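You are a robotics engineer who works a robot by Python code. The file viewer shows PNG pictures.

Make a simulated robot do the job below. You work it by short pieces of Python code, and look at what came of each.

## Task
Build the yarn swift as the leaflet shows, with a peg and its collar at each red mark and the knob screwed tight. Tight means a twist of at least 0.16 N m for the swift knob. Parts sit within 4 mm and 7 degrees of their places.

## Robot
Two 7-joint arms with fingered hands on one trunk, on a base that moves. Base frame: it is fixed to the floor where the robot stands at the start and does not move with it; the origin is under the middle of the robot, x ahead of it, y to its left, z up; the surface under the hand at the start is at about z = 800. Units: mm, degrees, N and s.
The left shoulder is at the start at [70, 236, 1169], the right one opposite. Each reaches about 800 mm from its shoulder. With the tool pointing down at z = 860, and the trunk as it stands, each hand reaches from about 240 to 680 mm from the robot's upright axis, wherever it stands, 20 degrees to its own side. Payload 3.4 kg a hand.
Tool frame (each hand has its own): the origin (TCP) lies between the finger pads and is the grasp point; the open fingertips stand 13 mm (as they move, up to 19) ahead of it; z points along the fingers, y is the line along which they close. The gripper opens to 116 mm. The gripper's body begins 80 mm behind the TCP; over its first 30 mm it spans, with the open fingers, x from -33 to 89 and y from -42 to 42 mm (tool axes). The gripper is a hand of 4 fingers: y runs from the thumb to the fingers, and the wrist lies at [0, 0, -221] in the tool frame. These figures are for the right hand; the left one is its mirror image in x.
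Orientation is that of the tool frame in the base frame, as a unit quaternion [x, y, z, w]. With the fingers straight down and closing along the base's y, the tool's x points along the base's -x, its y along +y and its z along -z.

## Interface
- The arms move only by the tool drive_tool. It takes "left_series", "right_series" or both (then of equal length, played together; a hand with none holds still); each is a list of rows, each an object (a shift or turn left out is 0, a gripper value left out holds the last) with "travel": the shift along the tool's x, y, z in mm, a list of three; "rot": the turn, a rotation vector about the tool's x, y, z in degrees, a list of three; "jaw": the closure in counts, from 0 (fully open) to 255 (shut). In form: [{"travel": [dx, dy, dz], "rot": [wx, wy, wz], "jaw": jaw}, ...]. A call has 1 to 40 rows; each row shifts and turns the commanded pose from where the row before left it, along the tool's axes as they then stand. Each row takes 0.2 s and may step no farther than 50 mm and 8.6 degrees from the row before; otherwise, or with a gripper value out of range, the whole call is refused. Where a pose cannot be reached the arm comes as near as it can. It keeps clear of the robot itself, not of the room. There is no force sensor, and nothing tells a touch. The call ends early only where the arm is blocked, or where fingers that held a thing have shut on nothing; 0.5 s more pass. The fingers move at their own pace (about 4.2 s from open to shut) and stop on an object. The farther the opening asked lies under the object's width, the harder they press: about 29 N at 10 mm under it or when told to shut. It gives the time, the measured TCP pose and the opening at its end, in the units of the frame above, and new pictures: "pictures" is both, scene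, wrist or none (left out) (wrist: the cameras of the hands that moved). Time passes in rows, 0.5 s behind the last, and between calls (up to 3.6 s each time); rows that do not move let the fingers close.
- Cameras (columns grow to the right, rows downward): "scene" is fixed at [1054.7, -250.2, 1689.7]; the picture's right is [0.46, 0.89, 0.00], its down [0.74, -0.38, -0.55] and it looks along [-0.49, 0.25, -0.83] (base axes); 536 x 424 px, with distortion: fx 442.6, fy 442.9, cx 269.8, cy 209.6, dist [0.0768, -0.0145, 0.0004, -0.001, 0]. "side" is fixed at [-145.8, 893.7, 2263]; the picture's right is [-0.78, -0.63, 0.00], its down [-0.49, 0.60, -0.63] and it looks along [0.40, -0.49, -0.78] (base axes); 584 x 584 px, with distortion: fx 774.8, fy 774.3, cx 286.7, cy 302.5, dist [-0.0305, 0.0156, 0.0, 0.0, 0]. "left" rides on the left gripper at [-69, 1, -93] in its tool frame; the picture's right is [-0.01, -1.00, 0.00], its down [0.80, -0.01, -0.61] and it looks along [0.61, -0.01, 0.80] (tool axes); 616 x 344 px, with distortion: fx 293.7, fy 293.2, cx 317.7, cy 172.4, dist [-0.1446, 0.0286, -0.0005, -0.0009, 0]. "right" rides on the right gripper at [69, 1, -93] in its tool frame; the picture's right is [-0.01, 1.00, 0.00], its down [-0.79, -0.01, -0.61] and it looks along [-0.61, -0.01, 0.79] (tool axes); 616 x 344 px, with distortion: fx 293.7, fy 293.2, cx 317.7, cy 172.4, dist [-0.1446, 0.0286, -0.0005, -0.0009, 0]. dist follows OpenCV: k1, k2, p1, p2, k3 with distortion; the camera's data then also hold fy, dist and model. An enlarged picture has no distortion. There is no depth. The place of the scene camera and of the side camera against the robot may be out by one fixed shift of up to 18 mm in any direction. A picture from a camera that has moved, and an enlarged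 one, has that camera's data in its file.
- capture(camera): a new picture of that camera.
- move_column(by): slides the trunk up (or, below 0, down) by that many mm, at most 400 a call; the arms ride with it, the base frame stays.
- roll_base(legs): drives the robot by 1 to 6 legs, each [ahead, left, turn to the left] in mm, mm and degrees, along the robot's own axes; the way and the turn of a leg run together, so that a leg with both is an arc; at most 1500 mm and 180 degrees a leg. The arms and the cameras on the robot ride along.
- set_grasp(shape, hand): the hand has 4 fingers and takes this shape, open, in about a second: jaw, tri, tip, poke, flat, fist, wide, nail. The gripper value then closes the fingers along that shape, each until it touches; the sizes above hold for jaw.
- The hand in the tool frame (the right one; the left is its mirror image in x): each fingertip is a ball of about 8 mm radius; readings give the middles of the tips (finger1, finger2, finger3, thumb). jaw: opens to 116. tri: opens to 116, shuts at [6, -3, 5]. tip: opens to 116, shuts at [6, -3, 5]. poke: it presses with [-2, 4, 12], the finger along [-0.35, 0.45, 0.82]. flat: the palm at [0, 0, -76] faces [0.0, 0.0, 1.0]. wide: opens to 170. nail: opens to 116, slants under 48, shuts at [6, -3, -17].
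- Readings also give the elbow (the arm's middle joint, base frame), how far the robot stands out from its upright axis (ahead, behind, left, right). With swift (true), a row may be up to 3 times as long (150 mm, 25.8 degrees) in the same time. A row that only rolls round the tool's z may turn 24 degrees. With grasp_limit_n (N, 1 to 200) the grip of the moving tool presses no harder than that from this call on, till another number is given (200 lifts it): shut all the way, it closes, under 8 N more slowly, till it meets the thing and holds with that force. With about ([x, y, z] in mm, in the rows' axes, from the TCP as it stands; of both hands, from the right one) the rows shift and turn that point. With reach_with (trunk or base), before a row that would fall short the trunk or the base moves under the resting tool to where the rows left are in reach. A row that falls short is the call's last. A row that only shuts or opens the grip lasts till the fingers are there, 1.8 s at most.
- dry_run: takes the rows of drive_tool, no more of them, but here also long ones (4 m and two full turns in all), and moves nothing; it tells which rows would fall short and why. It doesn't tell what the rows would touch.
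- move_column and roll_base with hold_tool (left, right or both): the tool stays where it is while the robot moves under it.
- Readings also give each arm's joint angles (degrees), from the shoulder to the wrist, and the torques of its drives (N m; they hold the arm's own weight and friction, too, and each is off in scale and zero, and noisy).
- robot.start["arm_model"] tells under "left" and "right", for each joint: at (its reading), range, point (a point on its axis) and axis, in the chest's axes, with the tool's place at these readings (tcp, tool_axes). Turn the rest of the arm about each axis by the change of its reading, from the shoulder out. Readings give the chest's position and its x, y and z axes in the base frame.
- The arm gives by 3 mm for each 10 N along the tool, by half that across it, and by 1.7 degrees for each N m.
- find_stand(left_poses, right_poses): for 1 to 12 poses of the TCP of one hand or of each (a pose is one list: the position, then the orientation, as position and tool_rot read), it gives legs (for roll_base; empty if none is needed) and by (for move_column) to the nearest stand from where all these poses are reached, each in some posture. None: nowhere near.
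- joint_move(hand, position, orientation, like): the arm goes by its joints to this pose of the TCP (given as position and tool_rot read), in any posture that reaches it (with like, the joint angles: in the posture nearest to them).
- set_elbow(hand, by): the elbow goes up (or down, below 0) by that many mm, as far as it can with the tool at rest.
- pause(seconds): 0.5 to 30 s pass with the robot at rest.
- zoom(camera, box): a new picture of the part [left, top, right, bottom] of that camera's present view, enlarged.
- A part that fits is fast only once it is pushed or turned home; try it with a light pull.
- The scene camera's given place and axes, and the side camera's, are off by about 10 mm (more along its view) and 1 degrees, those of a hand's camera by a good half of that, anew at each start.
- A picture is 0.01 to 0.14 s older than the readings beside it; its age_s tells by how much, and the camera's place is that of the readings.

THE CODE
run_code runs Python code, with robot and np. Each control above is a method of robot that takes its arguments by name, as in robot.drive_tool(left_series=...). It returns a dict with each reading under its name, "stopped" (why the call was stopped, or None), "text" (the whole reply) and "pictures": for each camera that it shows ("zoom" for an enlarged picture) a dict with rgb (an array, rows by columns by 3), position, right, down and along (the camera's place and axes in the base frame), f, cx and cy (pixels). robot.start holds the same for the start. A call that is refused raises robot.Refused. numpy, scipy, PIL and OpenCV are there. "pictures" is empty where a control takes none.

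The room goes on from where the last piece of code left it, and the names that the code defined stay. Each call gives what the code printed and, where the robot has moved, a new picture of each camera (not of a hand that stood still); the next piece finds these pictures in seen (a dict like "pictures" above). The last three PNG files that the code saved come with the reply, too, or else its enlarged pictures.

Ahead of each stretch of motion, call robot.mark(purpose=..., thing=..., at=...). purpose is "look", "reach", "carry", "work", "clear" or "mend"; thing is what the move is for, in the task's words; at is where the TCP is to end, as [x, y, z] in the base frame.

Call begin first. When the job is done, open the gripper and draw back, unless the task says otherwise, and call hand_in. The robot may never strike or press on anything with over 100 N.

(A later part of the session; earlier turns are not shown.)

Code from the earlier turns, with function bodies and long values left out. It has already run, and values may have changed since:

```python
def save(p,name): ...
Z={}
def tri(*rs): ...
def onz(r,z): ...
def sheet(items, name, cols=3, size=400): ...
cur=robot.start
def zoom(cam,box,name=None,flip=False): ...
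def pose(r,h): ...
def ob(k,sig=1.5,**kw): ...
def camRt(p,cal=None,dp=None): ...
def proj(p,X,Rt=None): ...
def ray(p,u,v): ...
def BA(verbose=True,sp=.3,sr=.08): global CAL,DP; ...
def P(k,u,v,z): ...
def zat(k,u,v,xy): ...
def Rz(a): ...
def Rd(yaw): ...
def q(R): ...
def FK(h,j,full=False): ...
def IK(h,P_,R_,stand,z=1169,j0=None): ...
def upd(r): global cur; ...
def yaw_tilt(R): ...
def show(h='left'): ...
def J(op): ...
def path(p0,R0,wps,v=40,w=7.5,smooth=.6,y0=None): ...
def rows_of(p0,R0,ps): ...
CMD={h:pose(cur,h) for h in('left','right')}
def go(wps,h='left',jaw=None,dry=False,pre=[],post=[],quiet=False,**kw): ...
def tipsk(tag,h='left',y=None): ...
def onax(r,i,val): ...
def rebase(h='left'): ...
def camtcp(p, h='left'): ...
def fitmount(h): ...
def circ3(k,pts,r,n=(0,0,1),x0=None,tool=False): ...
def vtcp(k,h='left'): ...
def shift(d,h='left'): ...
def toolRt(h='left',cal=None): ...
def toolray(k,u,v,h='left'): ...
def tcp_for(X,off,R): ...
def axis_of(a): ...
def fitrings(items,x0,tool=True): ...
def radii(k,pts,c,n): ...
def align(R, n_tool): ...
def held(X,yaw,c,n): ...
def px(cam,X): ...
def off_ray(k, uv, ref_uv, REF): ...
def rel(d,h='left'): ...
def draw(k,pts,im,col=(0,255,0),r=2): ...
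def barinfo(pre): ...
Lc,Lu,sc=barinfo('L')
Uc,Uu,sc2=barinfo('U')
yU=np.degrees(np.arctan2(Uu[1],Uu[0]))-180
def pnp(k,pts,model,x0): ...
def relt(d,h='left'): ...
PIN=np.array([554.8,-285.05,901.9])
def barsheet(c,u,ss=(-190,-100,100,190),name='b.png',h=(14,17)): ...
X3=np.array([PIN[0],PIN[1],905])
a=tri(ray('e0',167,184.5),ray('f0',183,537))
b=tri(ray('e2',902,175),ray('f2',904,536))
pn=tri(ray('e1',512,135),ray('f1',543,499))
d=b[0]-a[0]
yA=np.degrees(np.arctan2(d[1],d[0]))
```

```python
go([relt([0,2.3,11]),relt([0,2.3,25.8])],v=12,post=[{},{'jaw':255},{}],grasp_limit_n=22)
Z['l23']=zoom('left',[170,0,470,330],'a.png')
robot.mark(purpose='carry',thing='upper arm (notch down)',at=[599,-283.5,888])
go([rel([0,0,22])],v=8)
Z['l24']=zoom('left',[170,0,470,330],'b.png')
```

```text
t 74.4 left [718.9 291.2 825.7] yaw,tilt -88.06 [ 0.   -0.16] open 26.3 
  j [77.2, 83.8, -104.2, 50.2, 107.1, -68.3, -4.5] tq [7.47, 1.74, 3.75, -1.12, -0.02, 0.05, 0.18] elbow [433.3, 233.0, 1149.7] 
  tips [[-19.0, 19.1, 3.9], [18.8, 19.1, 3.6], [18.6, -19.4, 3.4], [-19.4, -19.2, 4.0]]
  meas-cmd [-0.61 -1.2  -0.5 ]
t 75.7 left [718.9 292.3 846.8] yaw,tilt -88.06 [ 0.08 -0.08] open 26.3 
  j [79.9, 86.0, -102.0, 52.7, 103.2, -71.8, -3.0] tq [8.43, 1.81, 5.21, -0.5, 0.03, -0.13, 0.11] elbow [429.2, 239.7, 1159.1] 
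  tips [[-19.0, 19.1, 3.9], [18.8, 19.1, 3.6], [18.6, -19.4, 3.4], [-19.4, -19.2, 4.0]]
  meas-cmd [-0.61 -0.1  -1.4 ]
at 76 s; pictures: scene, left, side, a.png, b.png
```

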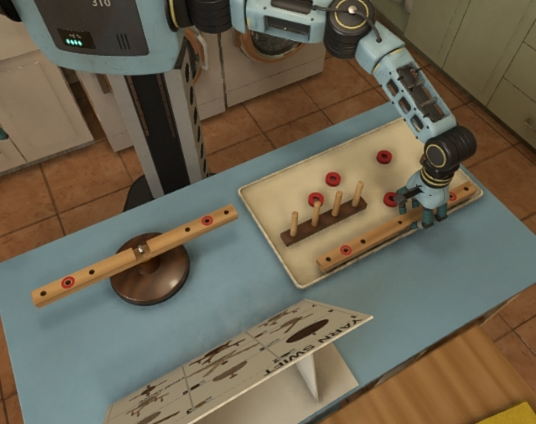

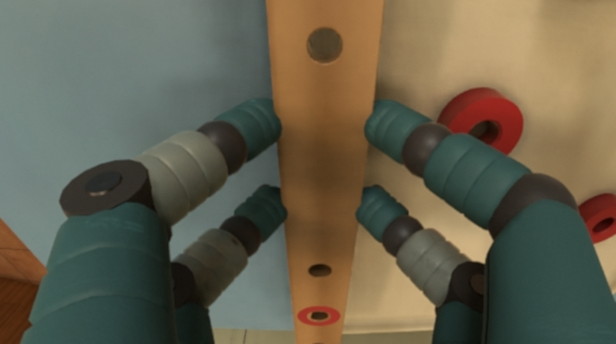

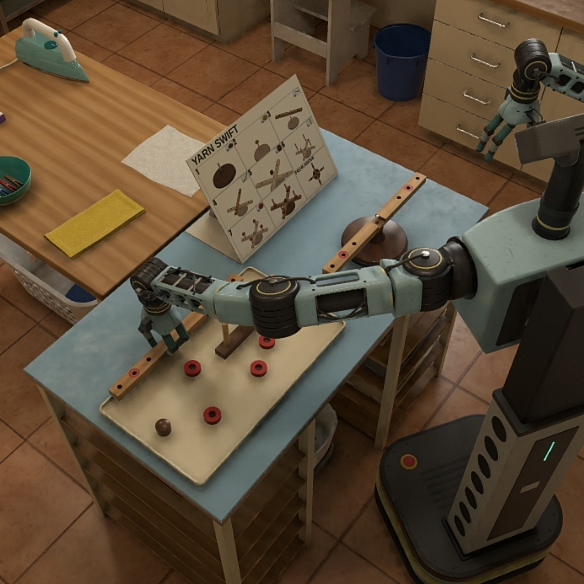

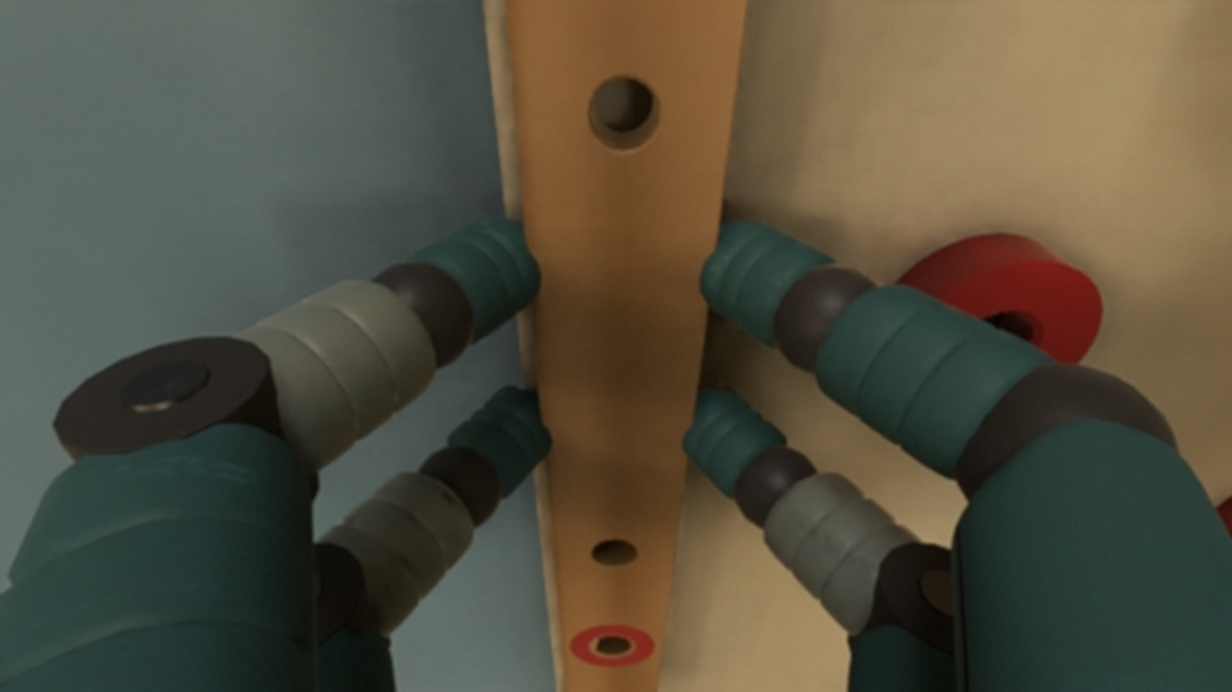

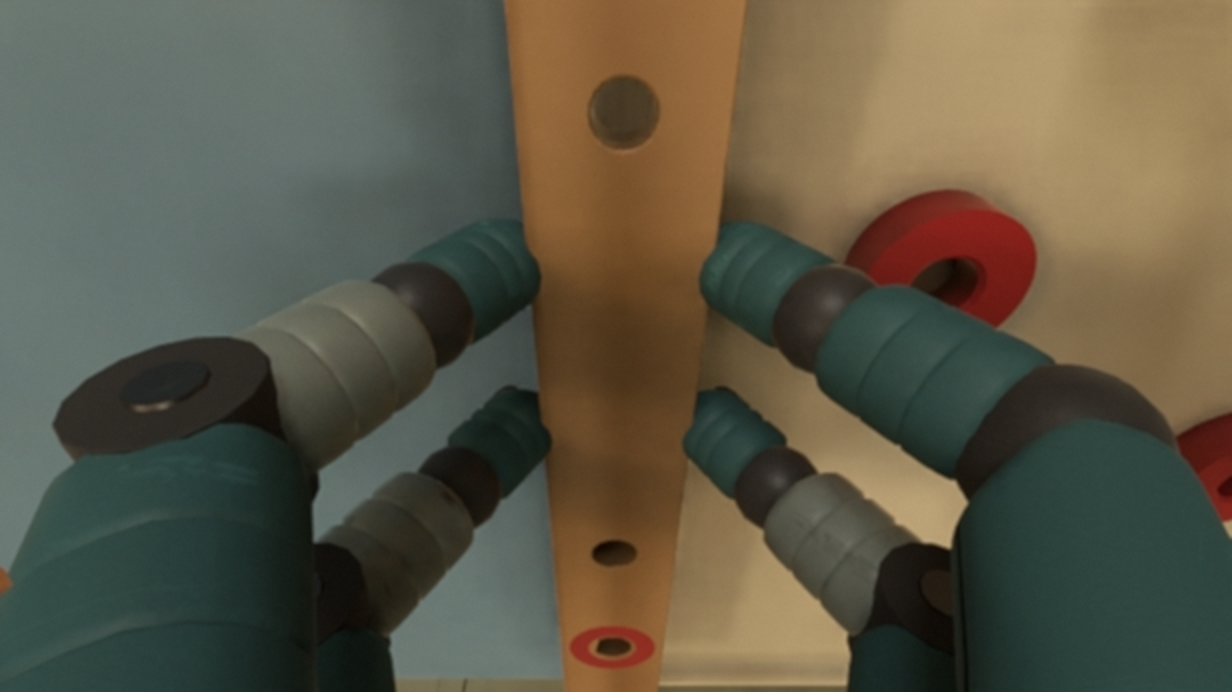

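```python
print([onax(toolray('l24',*uv),2,1.8) for uv in [(624,113),(614,553),(612,647)]])
hc=np.array([-44.2,0,1.5]); R=Rd(yA-270)
T_=tcp_for([554.5,-285.3,921],hc,R)
wps=[([715,285,925],yU,20),([690,200,950],yU-5),([610,-200,950],yA-262),(T_+[0,0,22],R,22),(T_,R,10)]
robot.mark(purpose='carry',thing='upper arm (notch down)',at=[T_[0],T_[1],888.8])
go(wps,v=32,w=6,smooth=1)
Z['l25']=zoom('left',[260,0,390,90],'a.png')
barsheet(np.array([554.5,-285.3,921]),Rz(yA-90)[:,0],(-145,0,145))
```

```text
[array([-42.65,  -0.47,   1.8 ]), array([58.98, -0.78,  1.8 ]), array([105.91,  -0.97,   1.8 ])]
t 82.6 left [ 598.  -284.4  924. ] yaw,tilt -177.71 [-0.23 -0.  ] open 26.2 
  j [88.5, 33.7, -92.2, 85.5, 88.9, -86.4, -5.5] tq [17.51, 0.22, 6.84, 0.56, 0.04, -0.03, 0.07] elbow [523.6, 15.8, 1164.8] 
  tips [[-19.0, 19.1, 3.9], [18.7, 19.8, 4.4], [18.6, -19.4, 3.4], [-19.4, -19.2, 4.0]]
  meas-cmd [-0.67 -0.6   1.5 ]
at 83 s; pictures: scene, left, side, a.png, b.png
```

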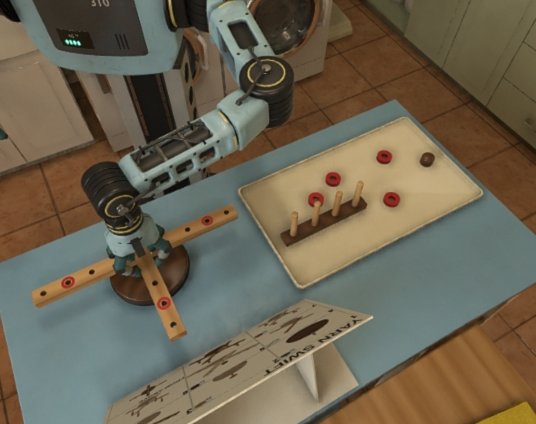

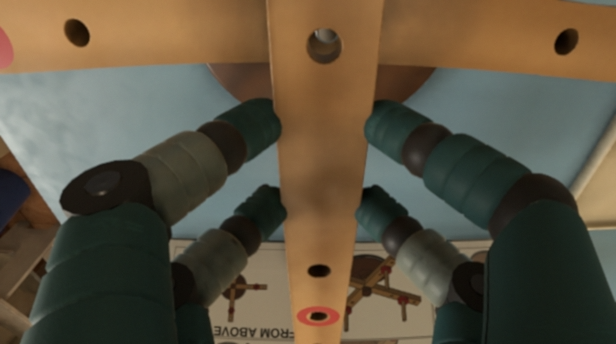

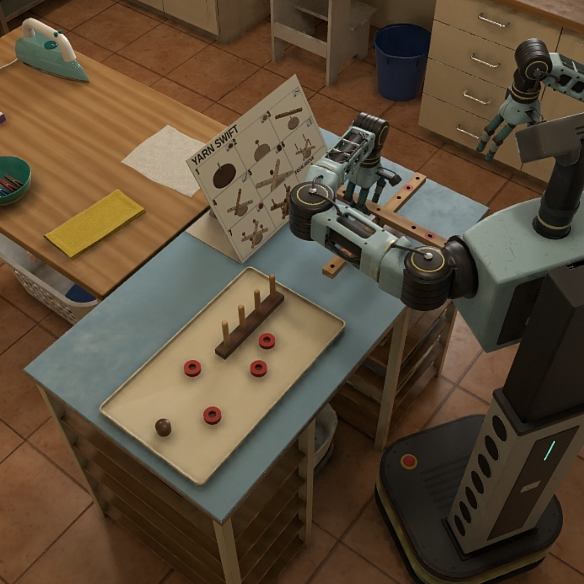

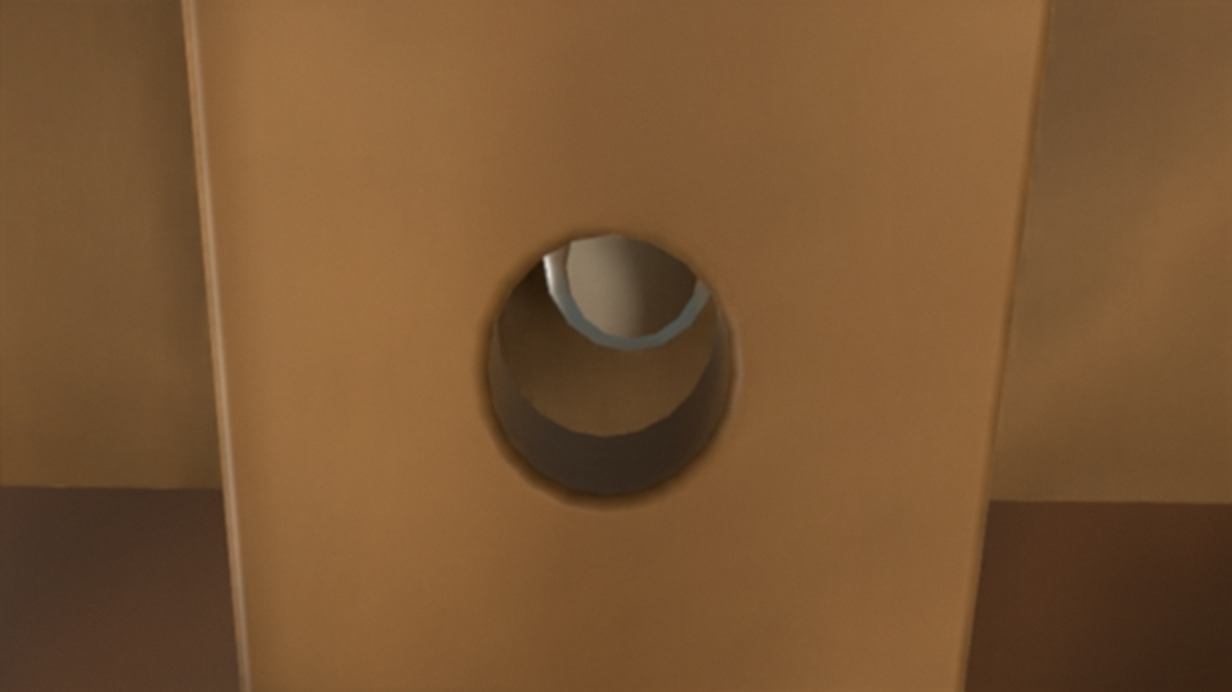

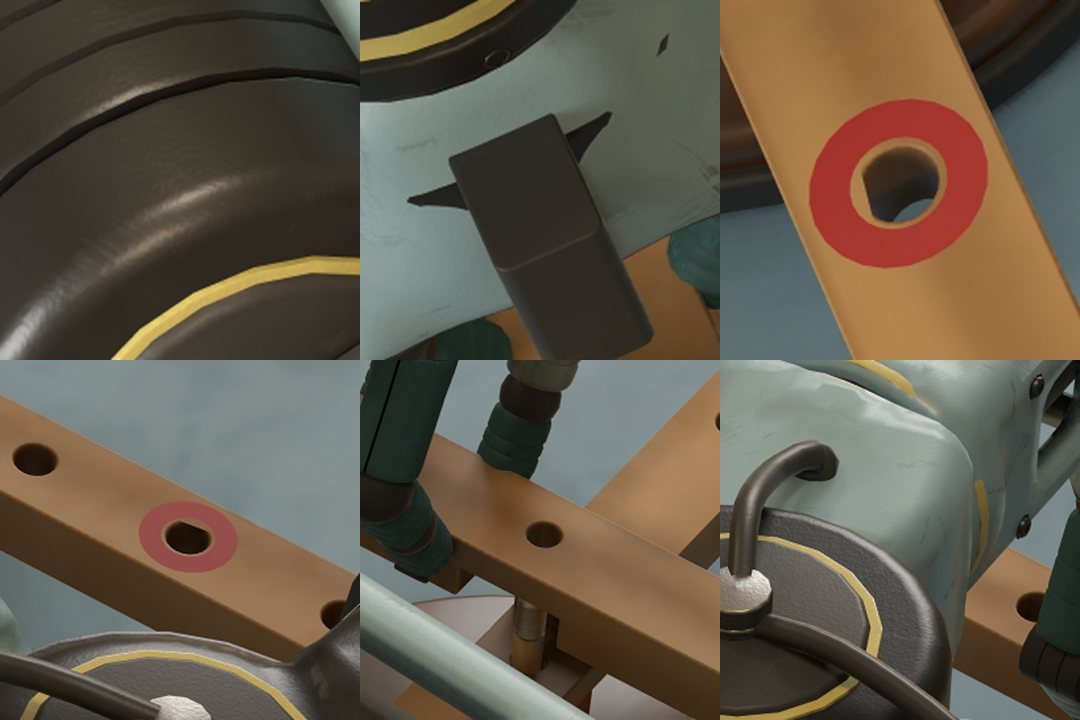

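```python
PIN=np.array([554.8,-285.08,901.95])
hT=onax(toolray('l25',610,369),2,0.3)
for dz in (19,20,21):
    pT=onax(toolray('l25',634,270),2,0.3+dz); d=CMD['left'][1]@(pT-hT); print(dz,d,'hole',PIN-d,'side says',P('f1',545,534,PIN[2]+dz))
a=P('f0',188,536.5,921.5); b=P('e2',898.5,183,921.5); print(a,b,np.degrees(np.arctan2(*(b-a)[1::-1])),np.linalg.norm(b-a),(a+b)/2)
print(radii('l25',[(567,270),(634,337)],onax(toolray('l25',634,270),2,20.3),np.array([0,0,1.])))
```

```text
19 [  0.19   1.62 -19.  ] hole [ 554.61 -286.7   920.95] side says [ 555.21 -288.16  920.95]
20 [  0.38   1.67 -20.  ] hole [ 554.42 -286.75  921.95] side says [ 554.69 -287.29  921.95]
21 [  0.56   1.72 -21.  ] hole [ 554.24 -286.8   922.95] side says [ 554.17 -286.41  922.95]
[ 409.51 -292.44  921.5 ] [ 699.13 -281.18  921.5 ] 2.227214278791887 289.83305971134786 [ 554.32 -286.81  921.5 ]
[3.03, 2.82]
at 83 s; pictures: none, as the robot has not moved
```

```python
R=Rz(-.3)@CMD['left'][1]; p0=CMD['left'][0]+[.25,1.35,0]
go([(p0+[0,0,-5],R),(p0+[0,0,-20],R)],v=4)
Z['l26']=zoom('left',[200,0,450,150],'a.png')
sheet([('a2','side',px('side',[555,-285,895]),20),('a3','right',px('right',[555,-285,895]),32)],'b.png',2,500)
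```

```text
t 84.4 left [ 598.6 -281.9  903.2] yaw,tilt -178.28 [-0.23 -0.  ] open 25.7 
  j [86.4, 33.6, -92.9, 85.2, 87.3, -84.5, -6.1] tq [17.59, -0.76, 6.68, 0.83, -0.03, 0.05, 0.16] elbow [524.9, 14.7, 1155.1] 
  tips [[-19.0, 19.1, 3.9], [18.7, 19.8, 4.4], [18.6, -19.4, 3.4], [-19.4, -19.2, 4.0]]
  meas-cmd [-0.32  0.55  0.7 ]
at 84 s; pictures: scene, left, side, a.png, b.png
```

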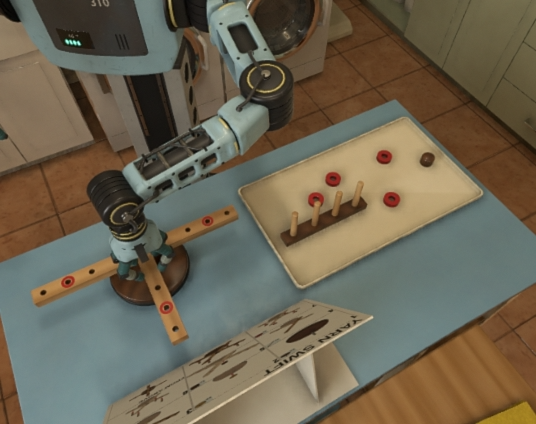

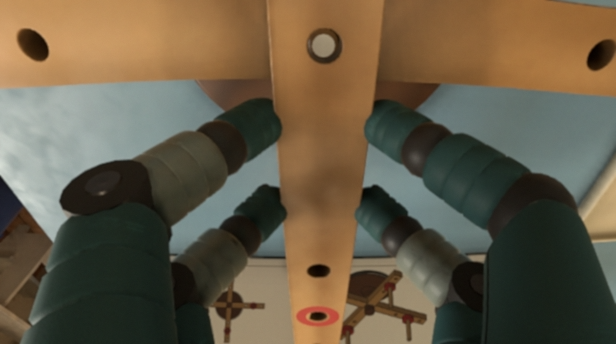

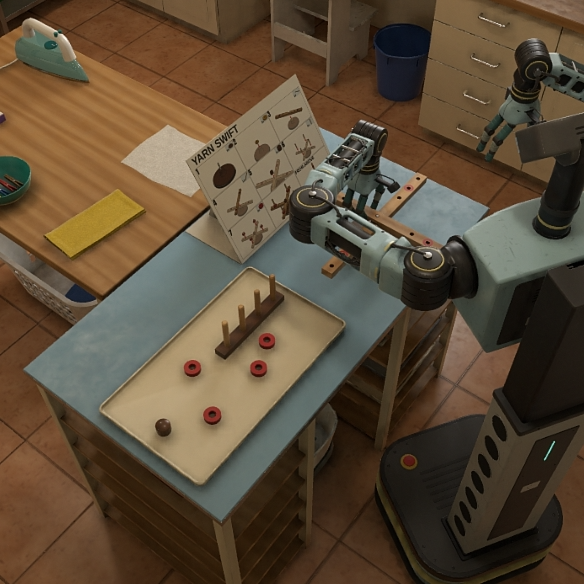

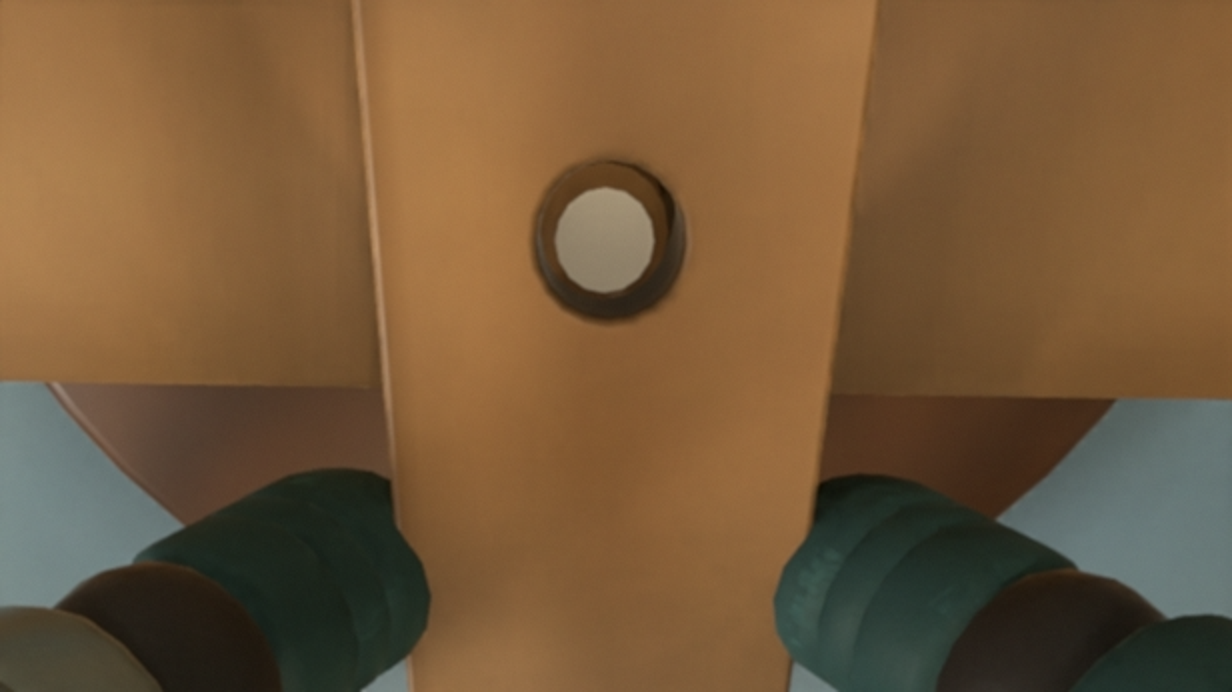

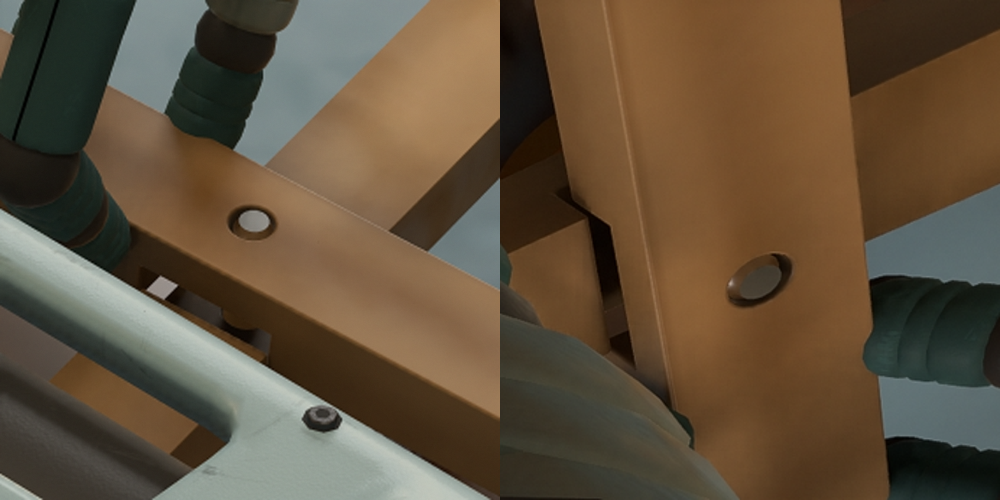

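```python
go([rel([0,-.3,-15.3])],v=5,post=[{}])
sheet([('a2','side',px('side',[555,-285,890]),20),('a3','right',px('right',[555,-285,890]),32)],'b.png',2,500)
```

```text
t 85.8 left [ 598.4 -282.4  888.2] yaw,tilt -178.28 [-0.23 -0.  ] open 25.7 
  j [84.9, 33.5, -93.4, 84.6, 86.2, -83.0, -6.3] tq [16.52, -0.37, 5.79, 0.66, 0.05, -0.2, 0.11] elbow [524.4, 17.0, 1146.9] 
  tips [[-19.0, 19.1, 3.9], [18.7, 19.8, 4.4], [18.6, -19.4, 3.4], [-19.4, -19.2, 4.0]]
  meas-cmd [-0.52  0.35  1.  ]
at 86 s; pictures: scene, left, side, b.png
```

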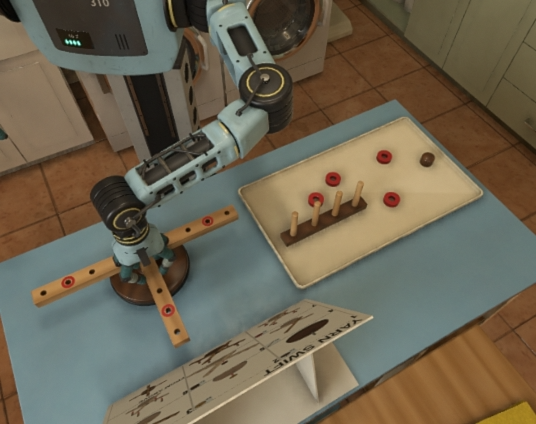

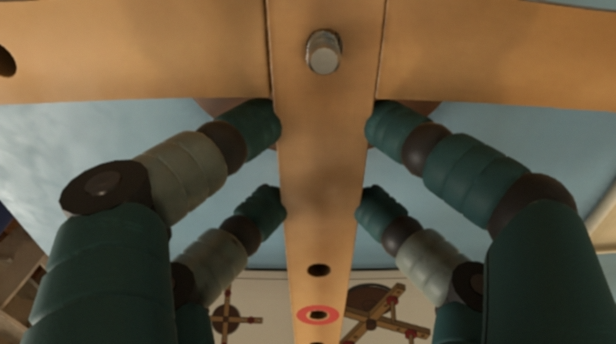

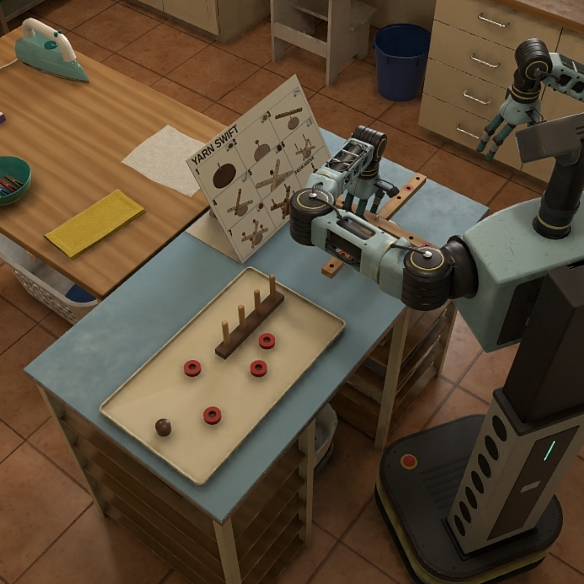

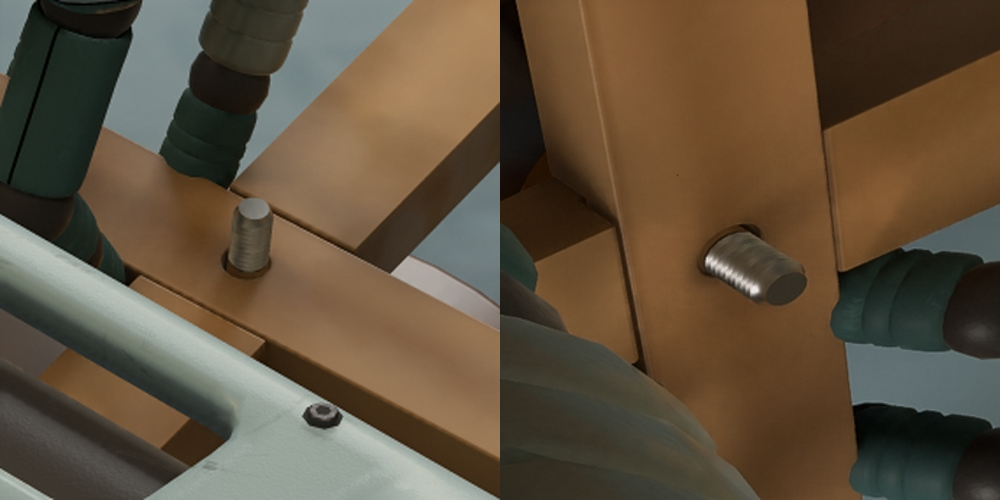

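```python
K=tri(ray('s2',605,364),ray('d2',496,622))[0]; print(K)
robot.mark(purpose='clear',thing='upper arm (notch down)',at=list(rel([0,0,45])[0]))
go([],post=[{'jaw':J(42)}],quiet=True)
shift([-.7,.3,.3])
robot.mark(purpose='reach',thing='knob',at=[K[0],K[1],822.7])
go([rel([0,0,40])+(20,),([570,-20,950],-150),([580,260,945],-115),([K[0],K[1],885],-100),([K[0],K[1],858],-100,18)],jaw={5:J(27)})
Z['l27']=zoom('left',[240,50,400,200],'a.png')
sheet([('a1','scene',px('scene',K),20),('a2','side',px('side',K),24)],'c.png',2,500)
X3=np.array([554.5,-285.3,887.3])
items=[]
for i,az in enumerate((2,92,182,272)):
    X=X3+145*Rz(az)[:,0]; items.append((f'e{i}','scene',px('scene',X),14))
items.append(('e4','scene',px('scene',X3),14))
for i,az in enumerate((2,92,182,272)):
    X=X3+145*Rz(az)[:,0]; items.append((f'f{i}','side',px('side',X),17))
items.append(('f4','side',px('side',X3),17))
sheet(items,'b.png',5,300)
```

```text
[585.61 439.95 824.01]
t 92.9 left [584.6 438.7 855.6] yaw,tilt -99.98 [ 0.07 -0.09] open 26.1 
  j [95.0, 110.6, -111.6, 57.1, 97.8, -74.6, -33.8] tq [-0.93, -0.96, 4.92, 0.0, -0.1, -0.06, 0.16] elbow [326.5, 291.2, 1155.0] 
  tips [[-19.5, 20.8, 5.6], [19.4, 20.3, 3.5], [18.9, -20.7, 4.8], [-19.5, -20.5, 4.6]]
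  meas-cmd [-1.01 -1.25 -2.4 ]
at 93 s; pictures: scene, left, side, a.png, c.png, b.png
```

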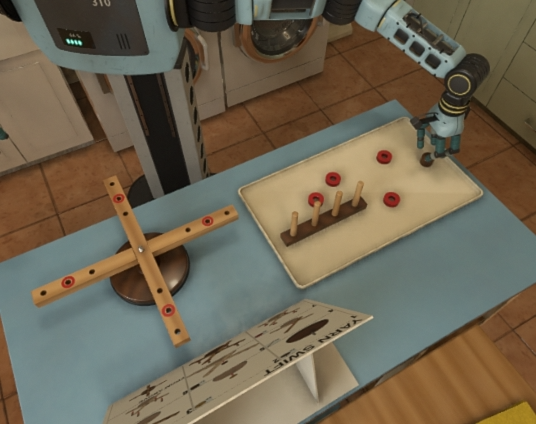

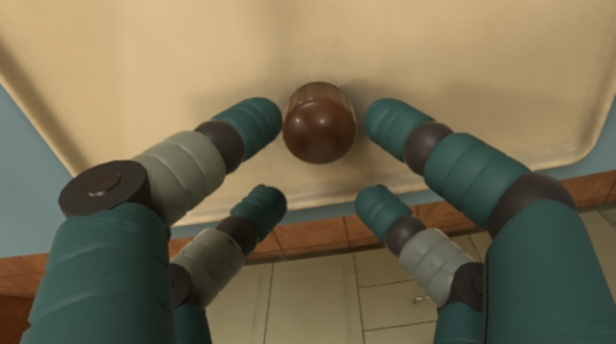

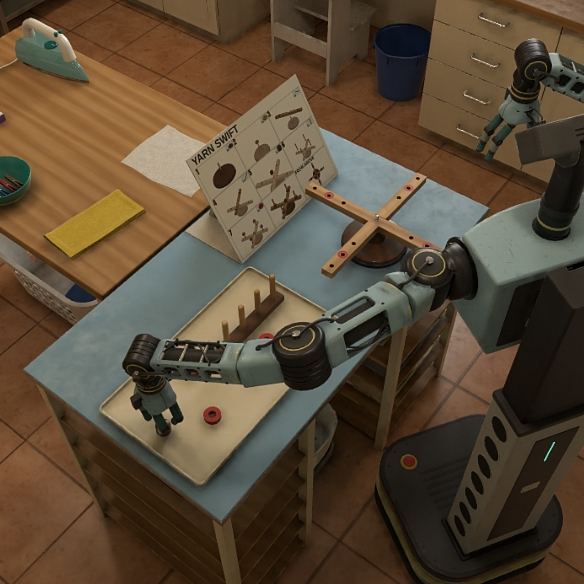

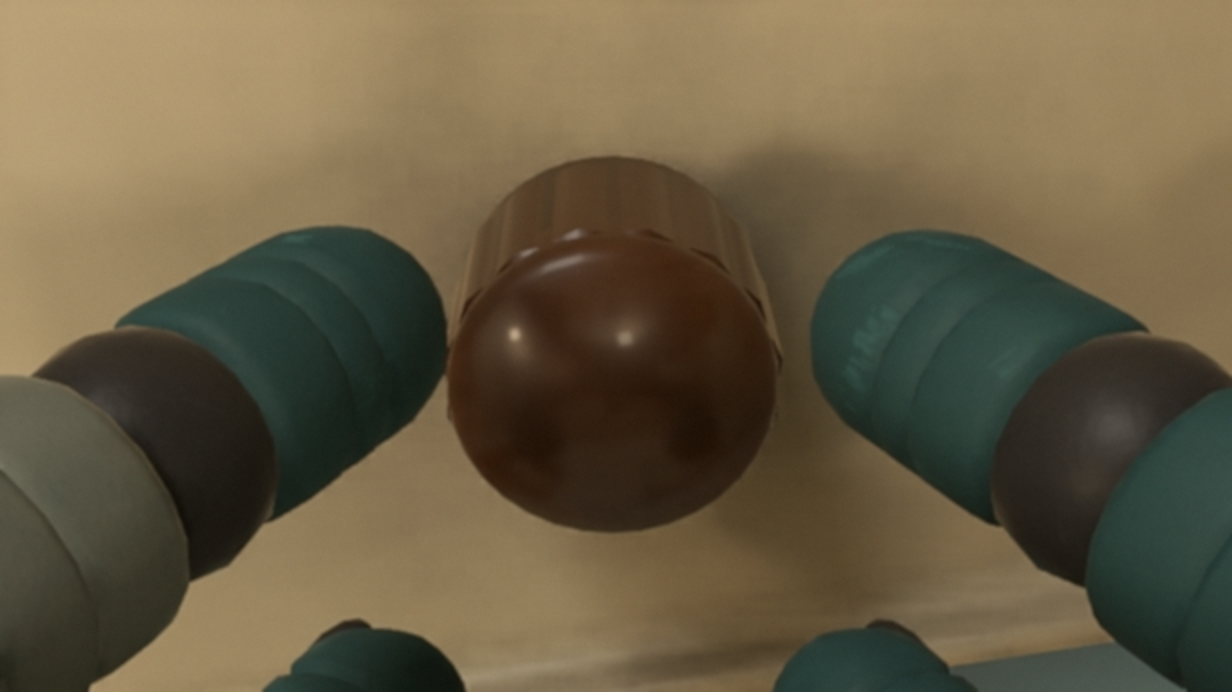

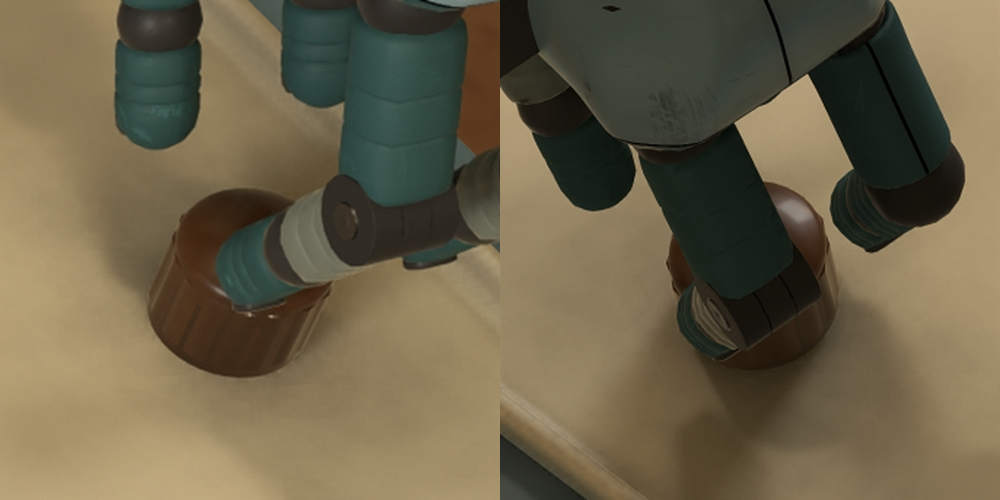

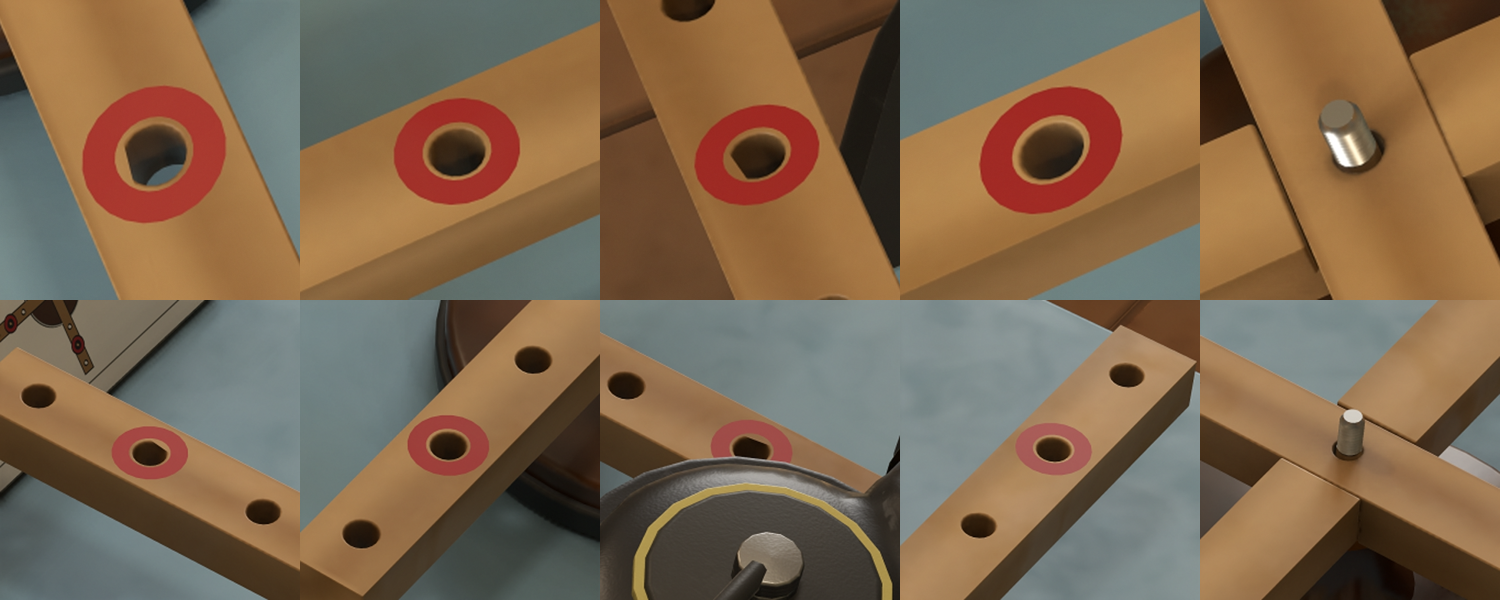

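```python
for i,(a,b) in enumerate([((154,154),(149.5,452.5)),((457,151),(448,445)),((757,155),(751,447)),((1051,150),(1053.5,449)),((1338,112),(1352.5,415.5))]): print(tri(ray(f'e{i}',*a),ray(f'f{i}',*b)))
for r_ in (15.5,16,16.5):
    c1=circ3('l27',[(615,156),(520,187),(475,240),(710,192),(748,240)],r_,tool=True); c2=circ3('l27',[(612,229),(500,268),(447,360),(783,360),(735,275),(450,412),(774,418)],r_,tool=True); print(r_,c1,c2)
print(onax(toolray('l27',615,156),2,51.5))
```

```text
(array([ 700.31, -279.82,  886.99]), [np.float64(0.1), np.float64(0.1)])
(array([ 550.96, -139.62,  887.6 ]), [np.float64(0.2), np.float64(0.2)])
(array([ 410.34, -289.76,  888.03]), [np.float64(0.2), np.float64(0.2)])
(array([ 558.54, -430.31,  886.96]), [np.float64(0.1), np.float64(0.1)])
(array([ 554.82, -284.97,  902.17]), [np.float64(0.1), np.float64(0.1)])
15.5 (array([-1.03, -0.13, 46.09]), np.float64(0.08)) (array([-1.91, -0.12, 26.18]), np.float64(0.18))
16 (array([ 0.92, -0.21, 50.17]), np.float64(0.08)) (array([ 0.02, -0.2 , 29.62]), np.float64(0.19))
16.5 (array([ 2.88, -0.29, 54.25]), np.float64(0.08)) (array([ 1.94, -0.28, 33.06]), np.float64(0.2))
[-14.68  -0.37  51.5 ]
at 93 s; pictures: none, as the robot has not moved
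```

```python
go([relt([.2,.4,33.3])],v=13,post=[{},{'jaw':255},{}],grasp_limit_n=12)
Z['l28']=zoom('left',[240,90,400,240],'a.png')
```

```text
t 95.8 left [585.9 439.5 822.9] yaw,tilt -99.98 [ 0.07 -0.09] open 4.0 
  j [97.8, 107.6, -122.0, 53.0, 103.4, -68.8, -35.9] tq [-0.21, -1.63, 4.28, -0.84, 0.04, -0.03, 0.16] elbow [337.0, 287.5, 1148.1] 
  tips [[-19.3, 7.8, 3.5], [18.7, 11.1, 4.0], [18.8, -11.1, 4.0], [-19.8, -5.8, 2.7]]
  meas-cmd [-0.14 -0.57 -1.8 ]
at 96 s; pictures: scene, left, side, a.png
```

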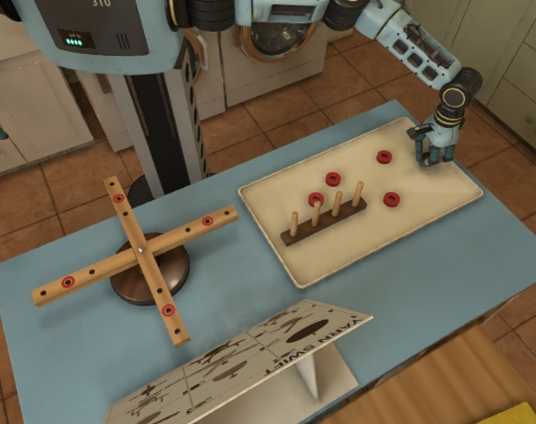

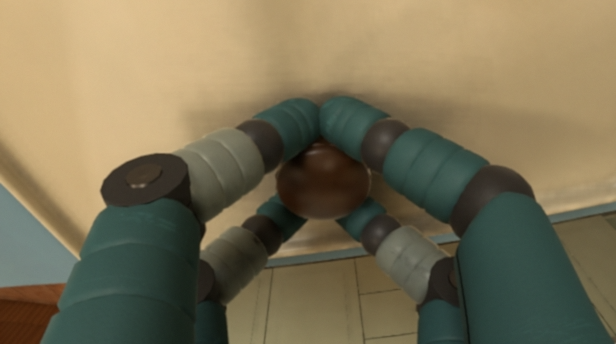

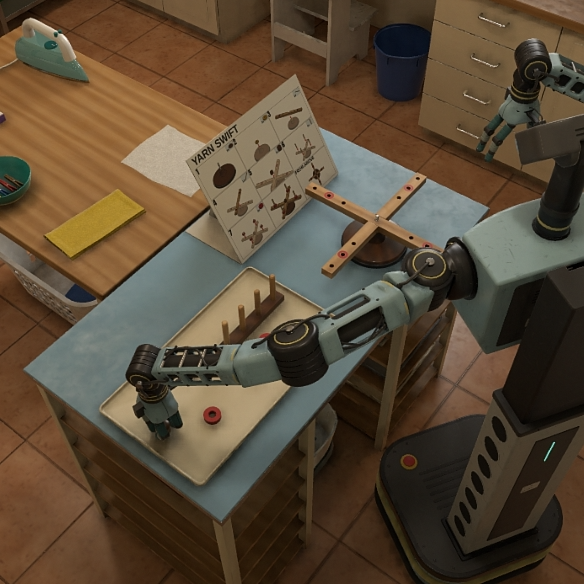

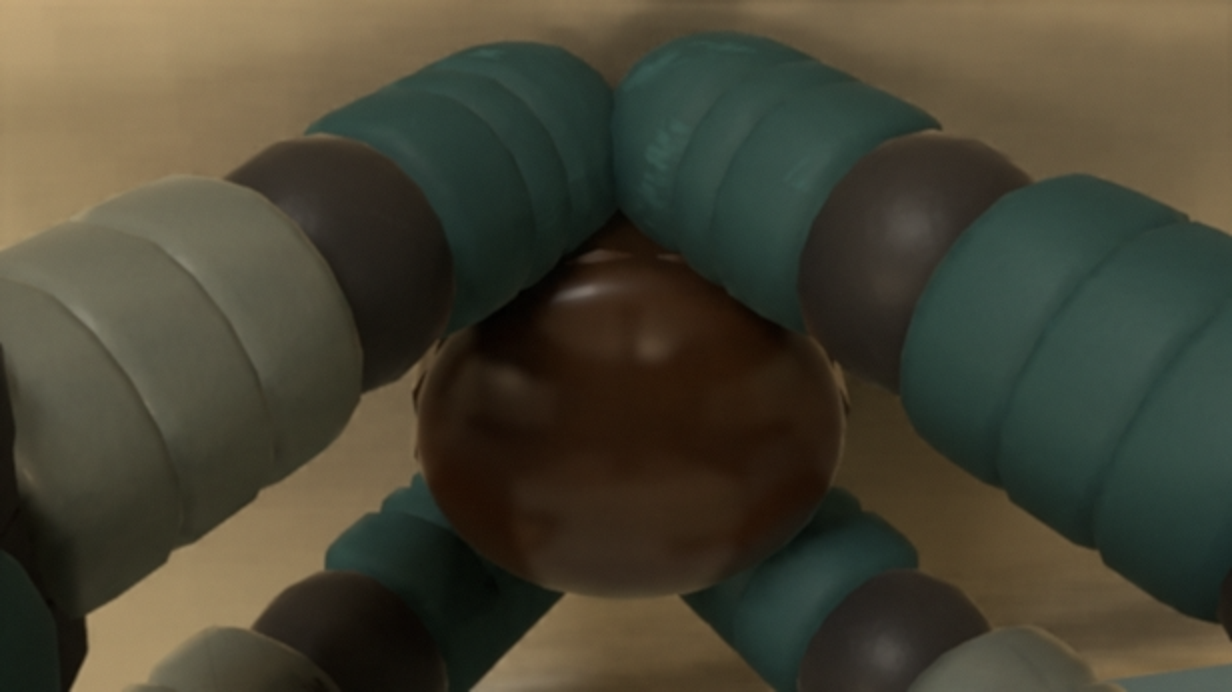

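```python
robot.mark(purpose='carry',thing='knob',at=[PIN[0],PIN[1],918])
go([rel([0,0,25])],v=9)
Z['l29']=zoom('left',[240,90,400,240],'a.png')
sheet([('a1','scene',px('scene',K+[0,0,18]),18),('a2','side',px('side',K+[0,0,18]),20)],'c.png',2,550)
```

```text
t 97.0 left [585.8 439.4 847.4] yaw,tilt -99.98 [ 0.07 -0.09] open 4.0 
  j [97.6, 110.1, -114.7, 55.9, 97.8, -73.8, -34.4] tq [-0.03, -1.42, 5.17, 0.13, -0.08, -0.1, 0.19] elbow [325.9, 292.2, 1150.6] 
  tips [[-19.3, 7.8, 3.5], [18.7, 11.1, 4.0], [18.8, -11.1, 4.0], [-19.8, -5.8, 2.7]]
  meas-cmd [-0.24 -0.67 -2.3 ]
at 97 s; pictures: scene, left, side, a.png, c.png
```

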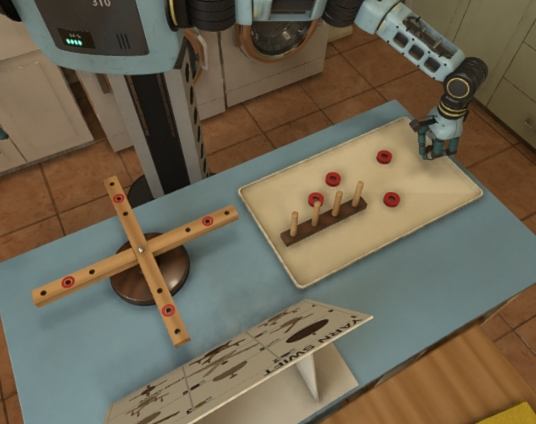

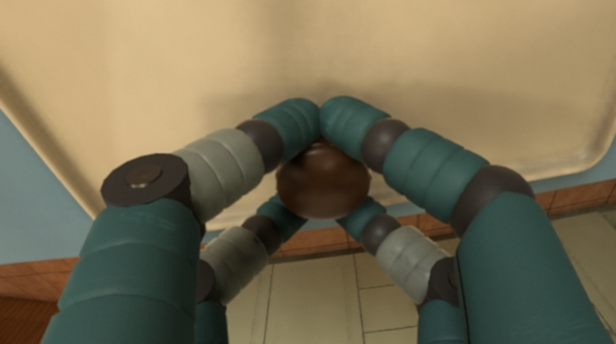

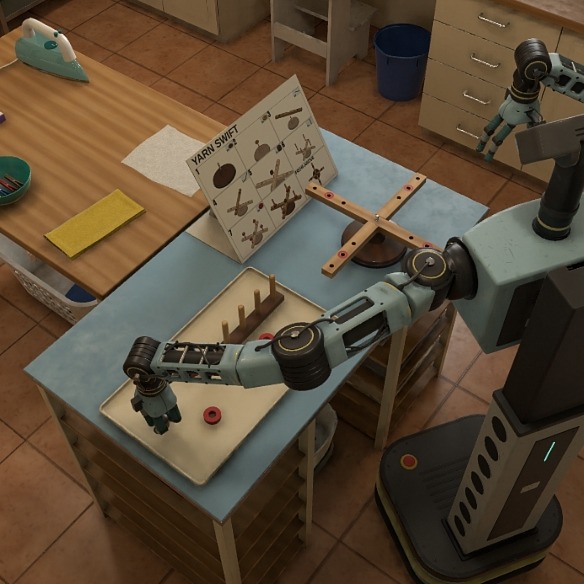

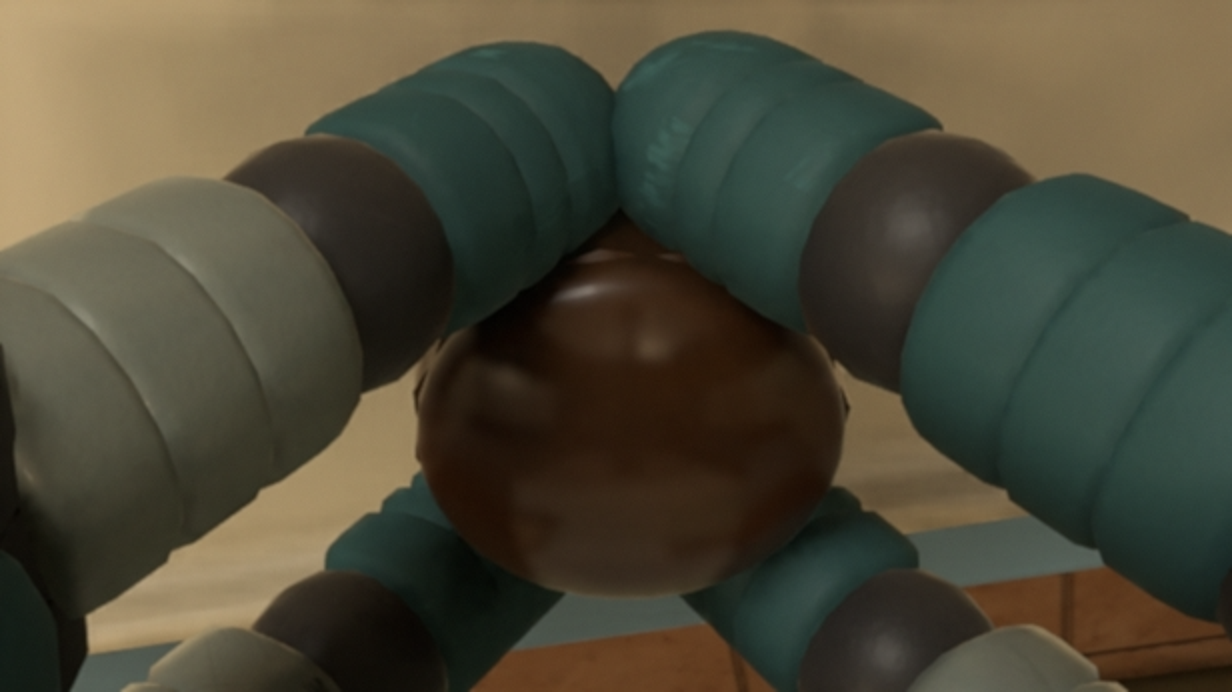

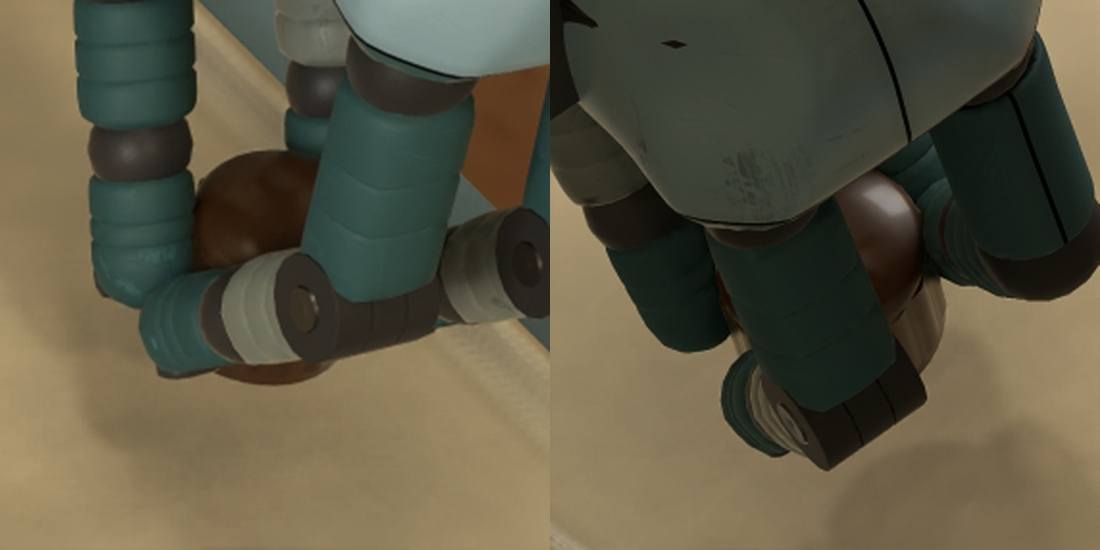

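```python
print(circ3('l29',[(416,398),(850,405),(633,252),(416,457),(437,343),(835,362)],16.1,tool=True))
kc=np.array([1,-.3,17.7]); R=Rd(-22)
T_=tcp_for([PIN[0],PIN[1],914],kc,R)
wps=[([580,400,915],-98,25),([560,230,955],-85),([556,-200,955],-30),(T_+[0,0,14],R,25),(T_,R,8)]
go(wps,v=38,smooth=1)
Z['l30']=zoom('left',[200,0,440,240],'a.png')
X=PIN+[0,0,15]
sheet([('a1','scene',px('scene',X),18),('a2','side',px('side',X),20),('a3','right',px('right',X),32)],'b.png',3,500)
```

```text
(array([ 0.8 , -0.98, -4.72]), np.float64(0.11))
t 103.4 left [ 554.8 -286.1  931.6] yaw,tilt -22.01 [-0.02 -0.11] open 3.9 
  j [89.0, 34.5, -91.6, 94.4, 88.7, -87.8, 158.4] tq [16.11, -0.35, 6.36, 0.93, -0.08, 0.04, 0.19] elbow [528.1, 20.0, 1164.7] 
  tips [[-18.9, 7.0, 4.0], [19.7, 9.7, 3.9], [18.8, -11.1, 4.0], [-20.2, -4.5, 2.1]]
  meas-cmd [-1.04 -0.92 -0.1 ]
at 103 s; pictures: scene, left, side, a.png, b.png
```

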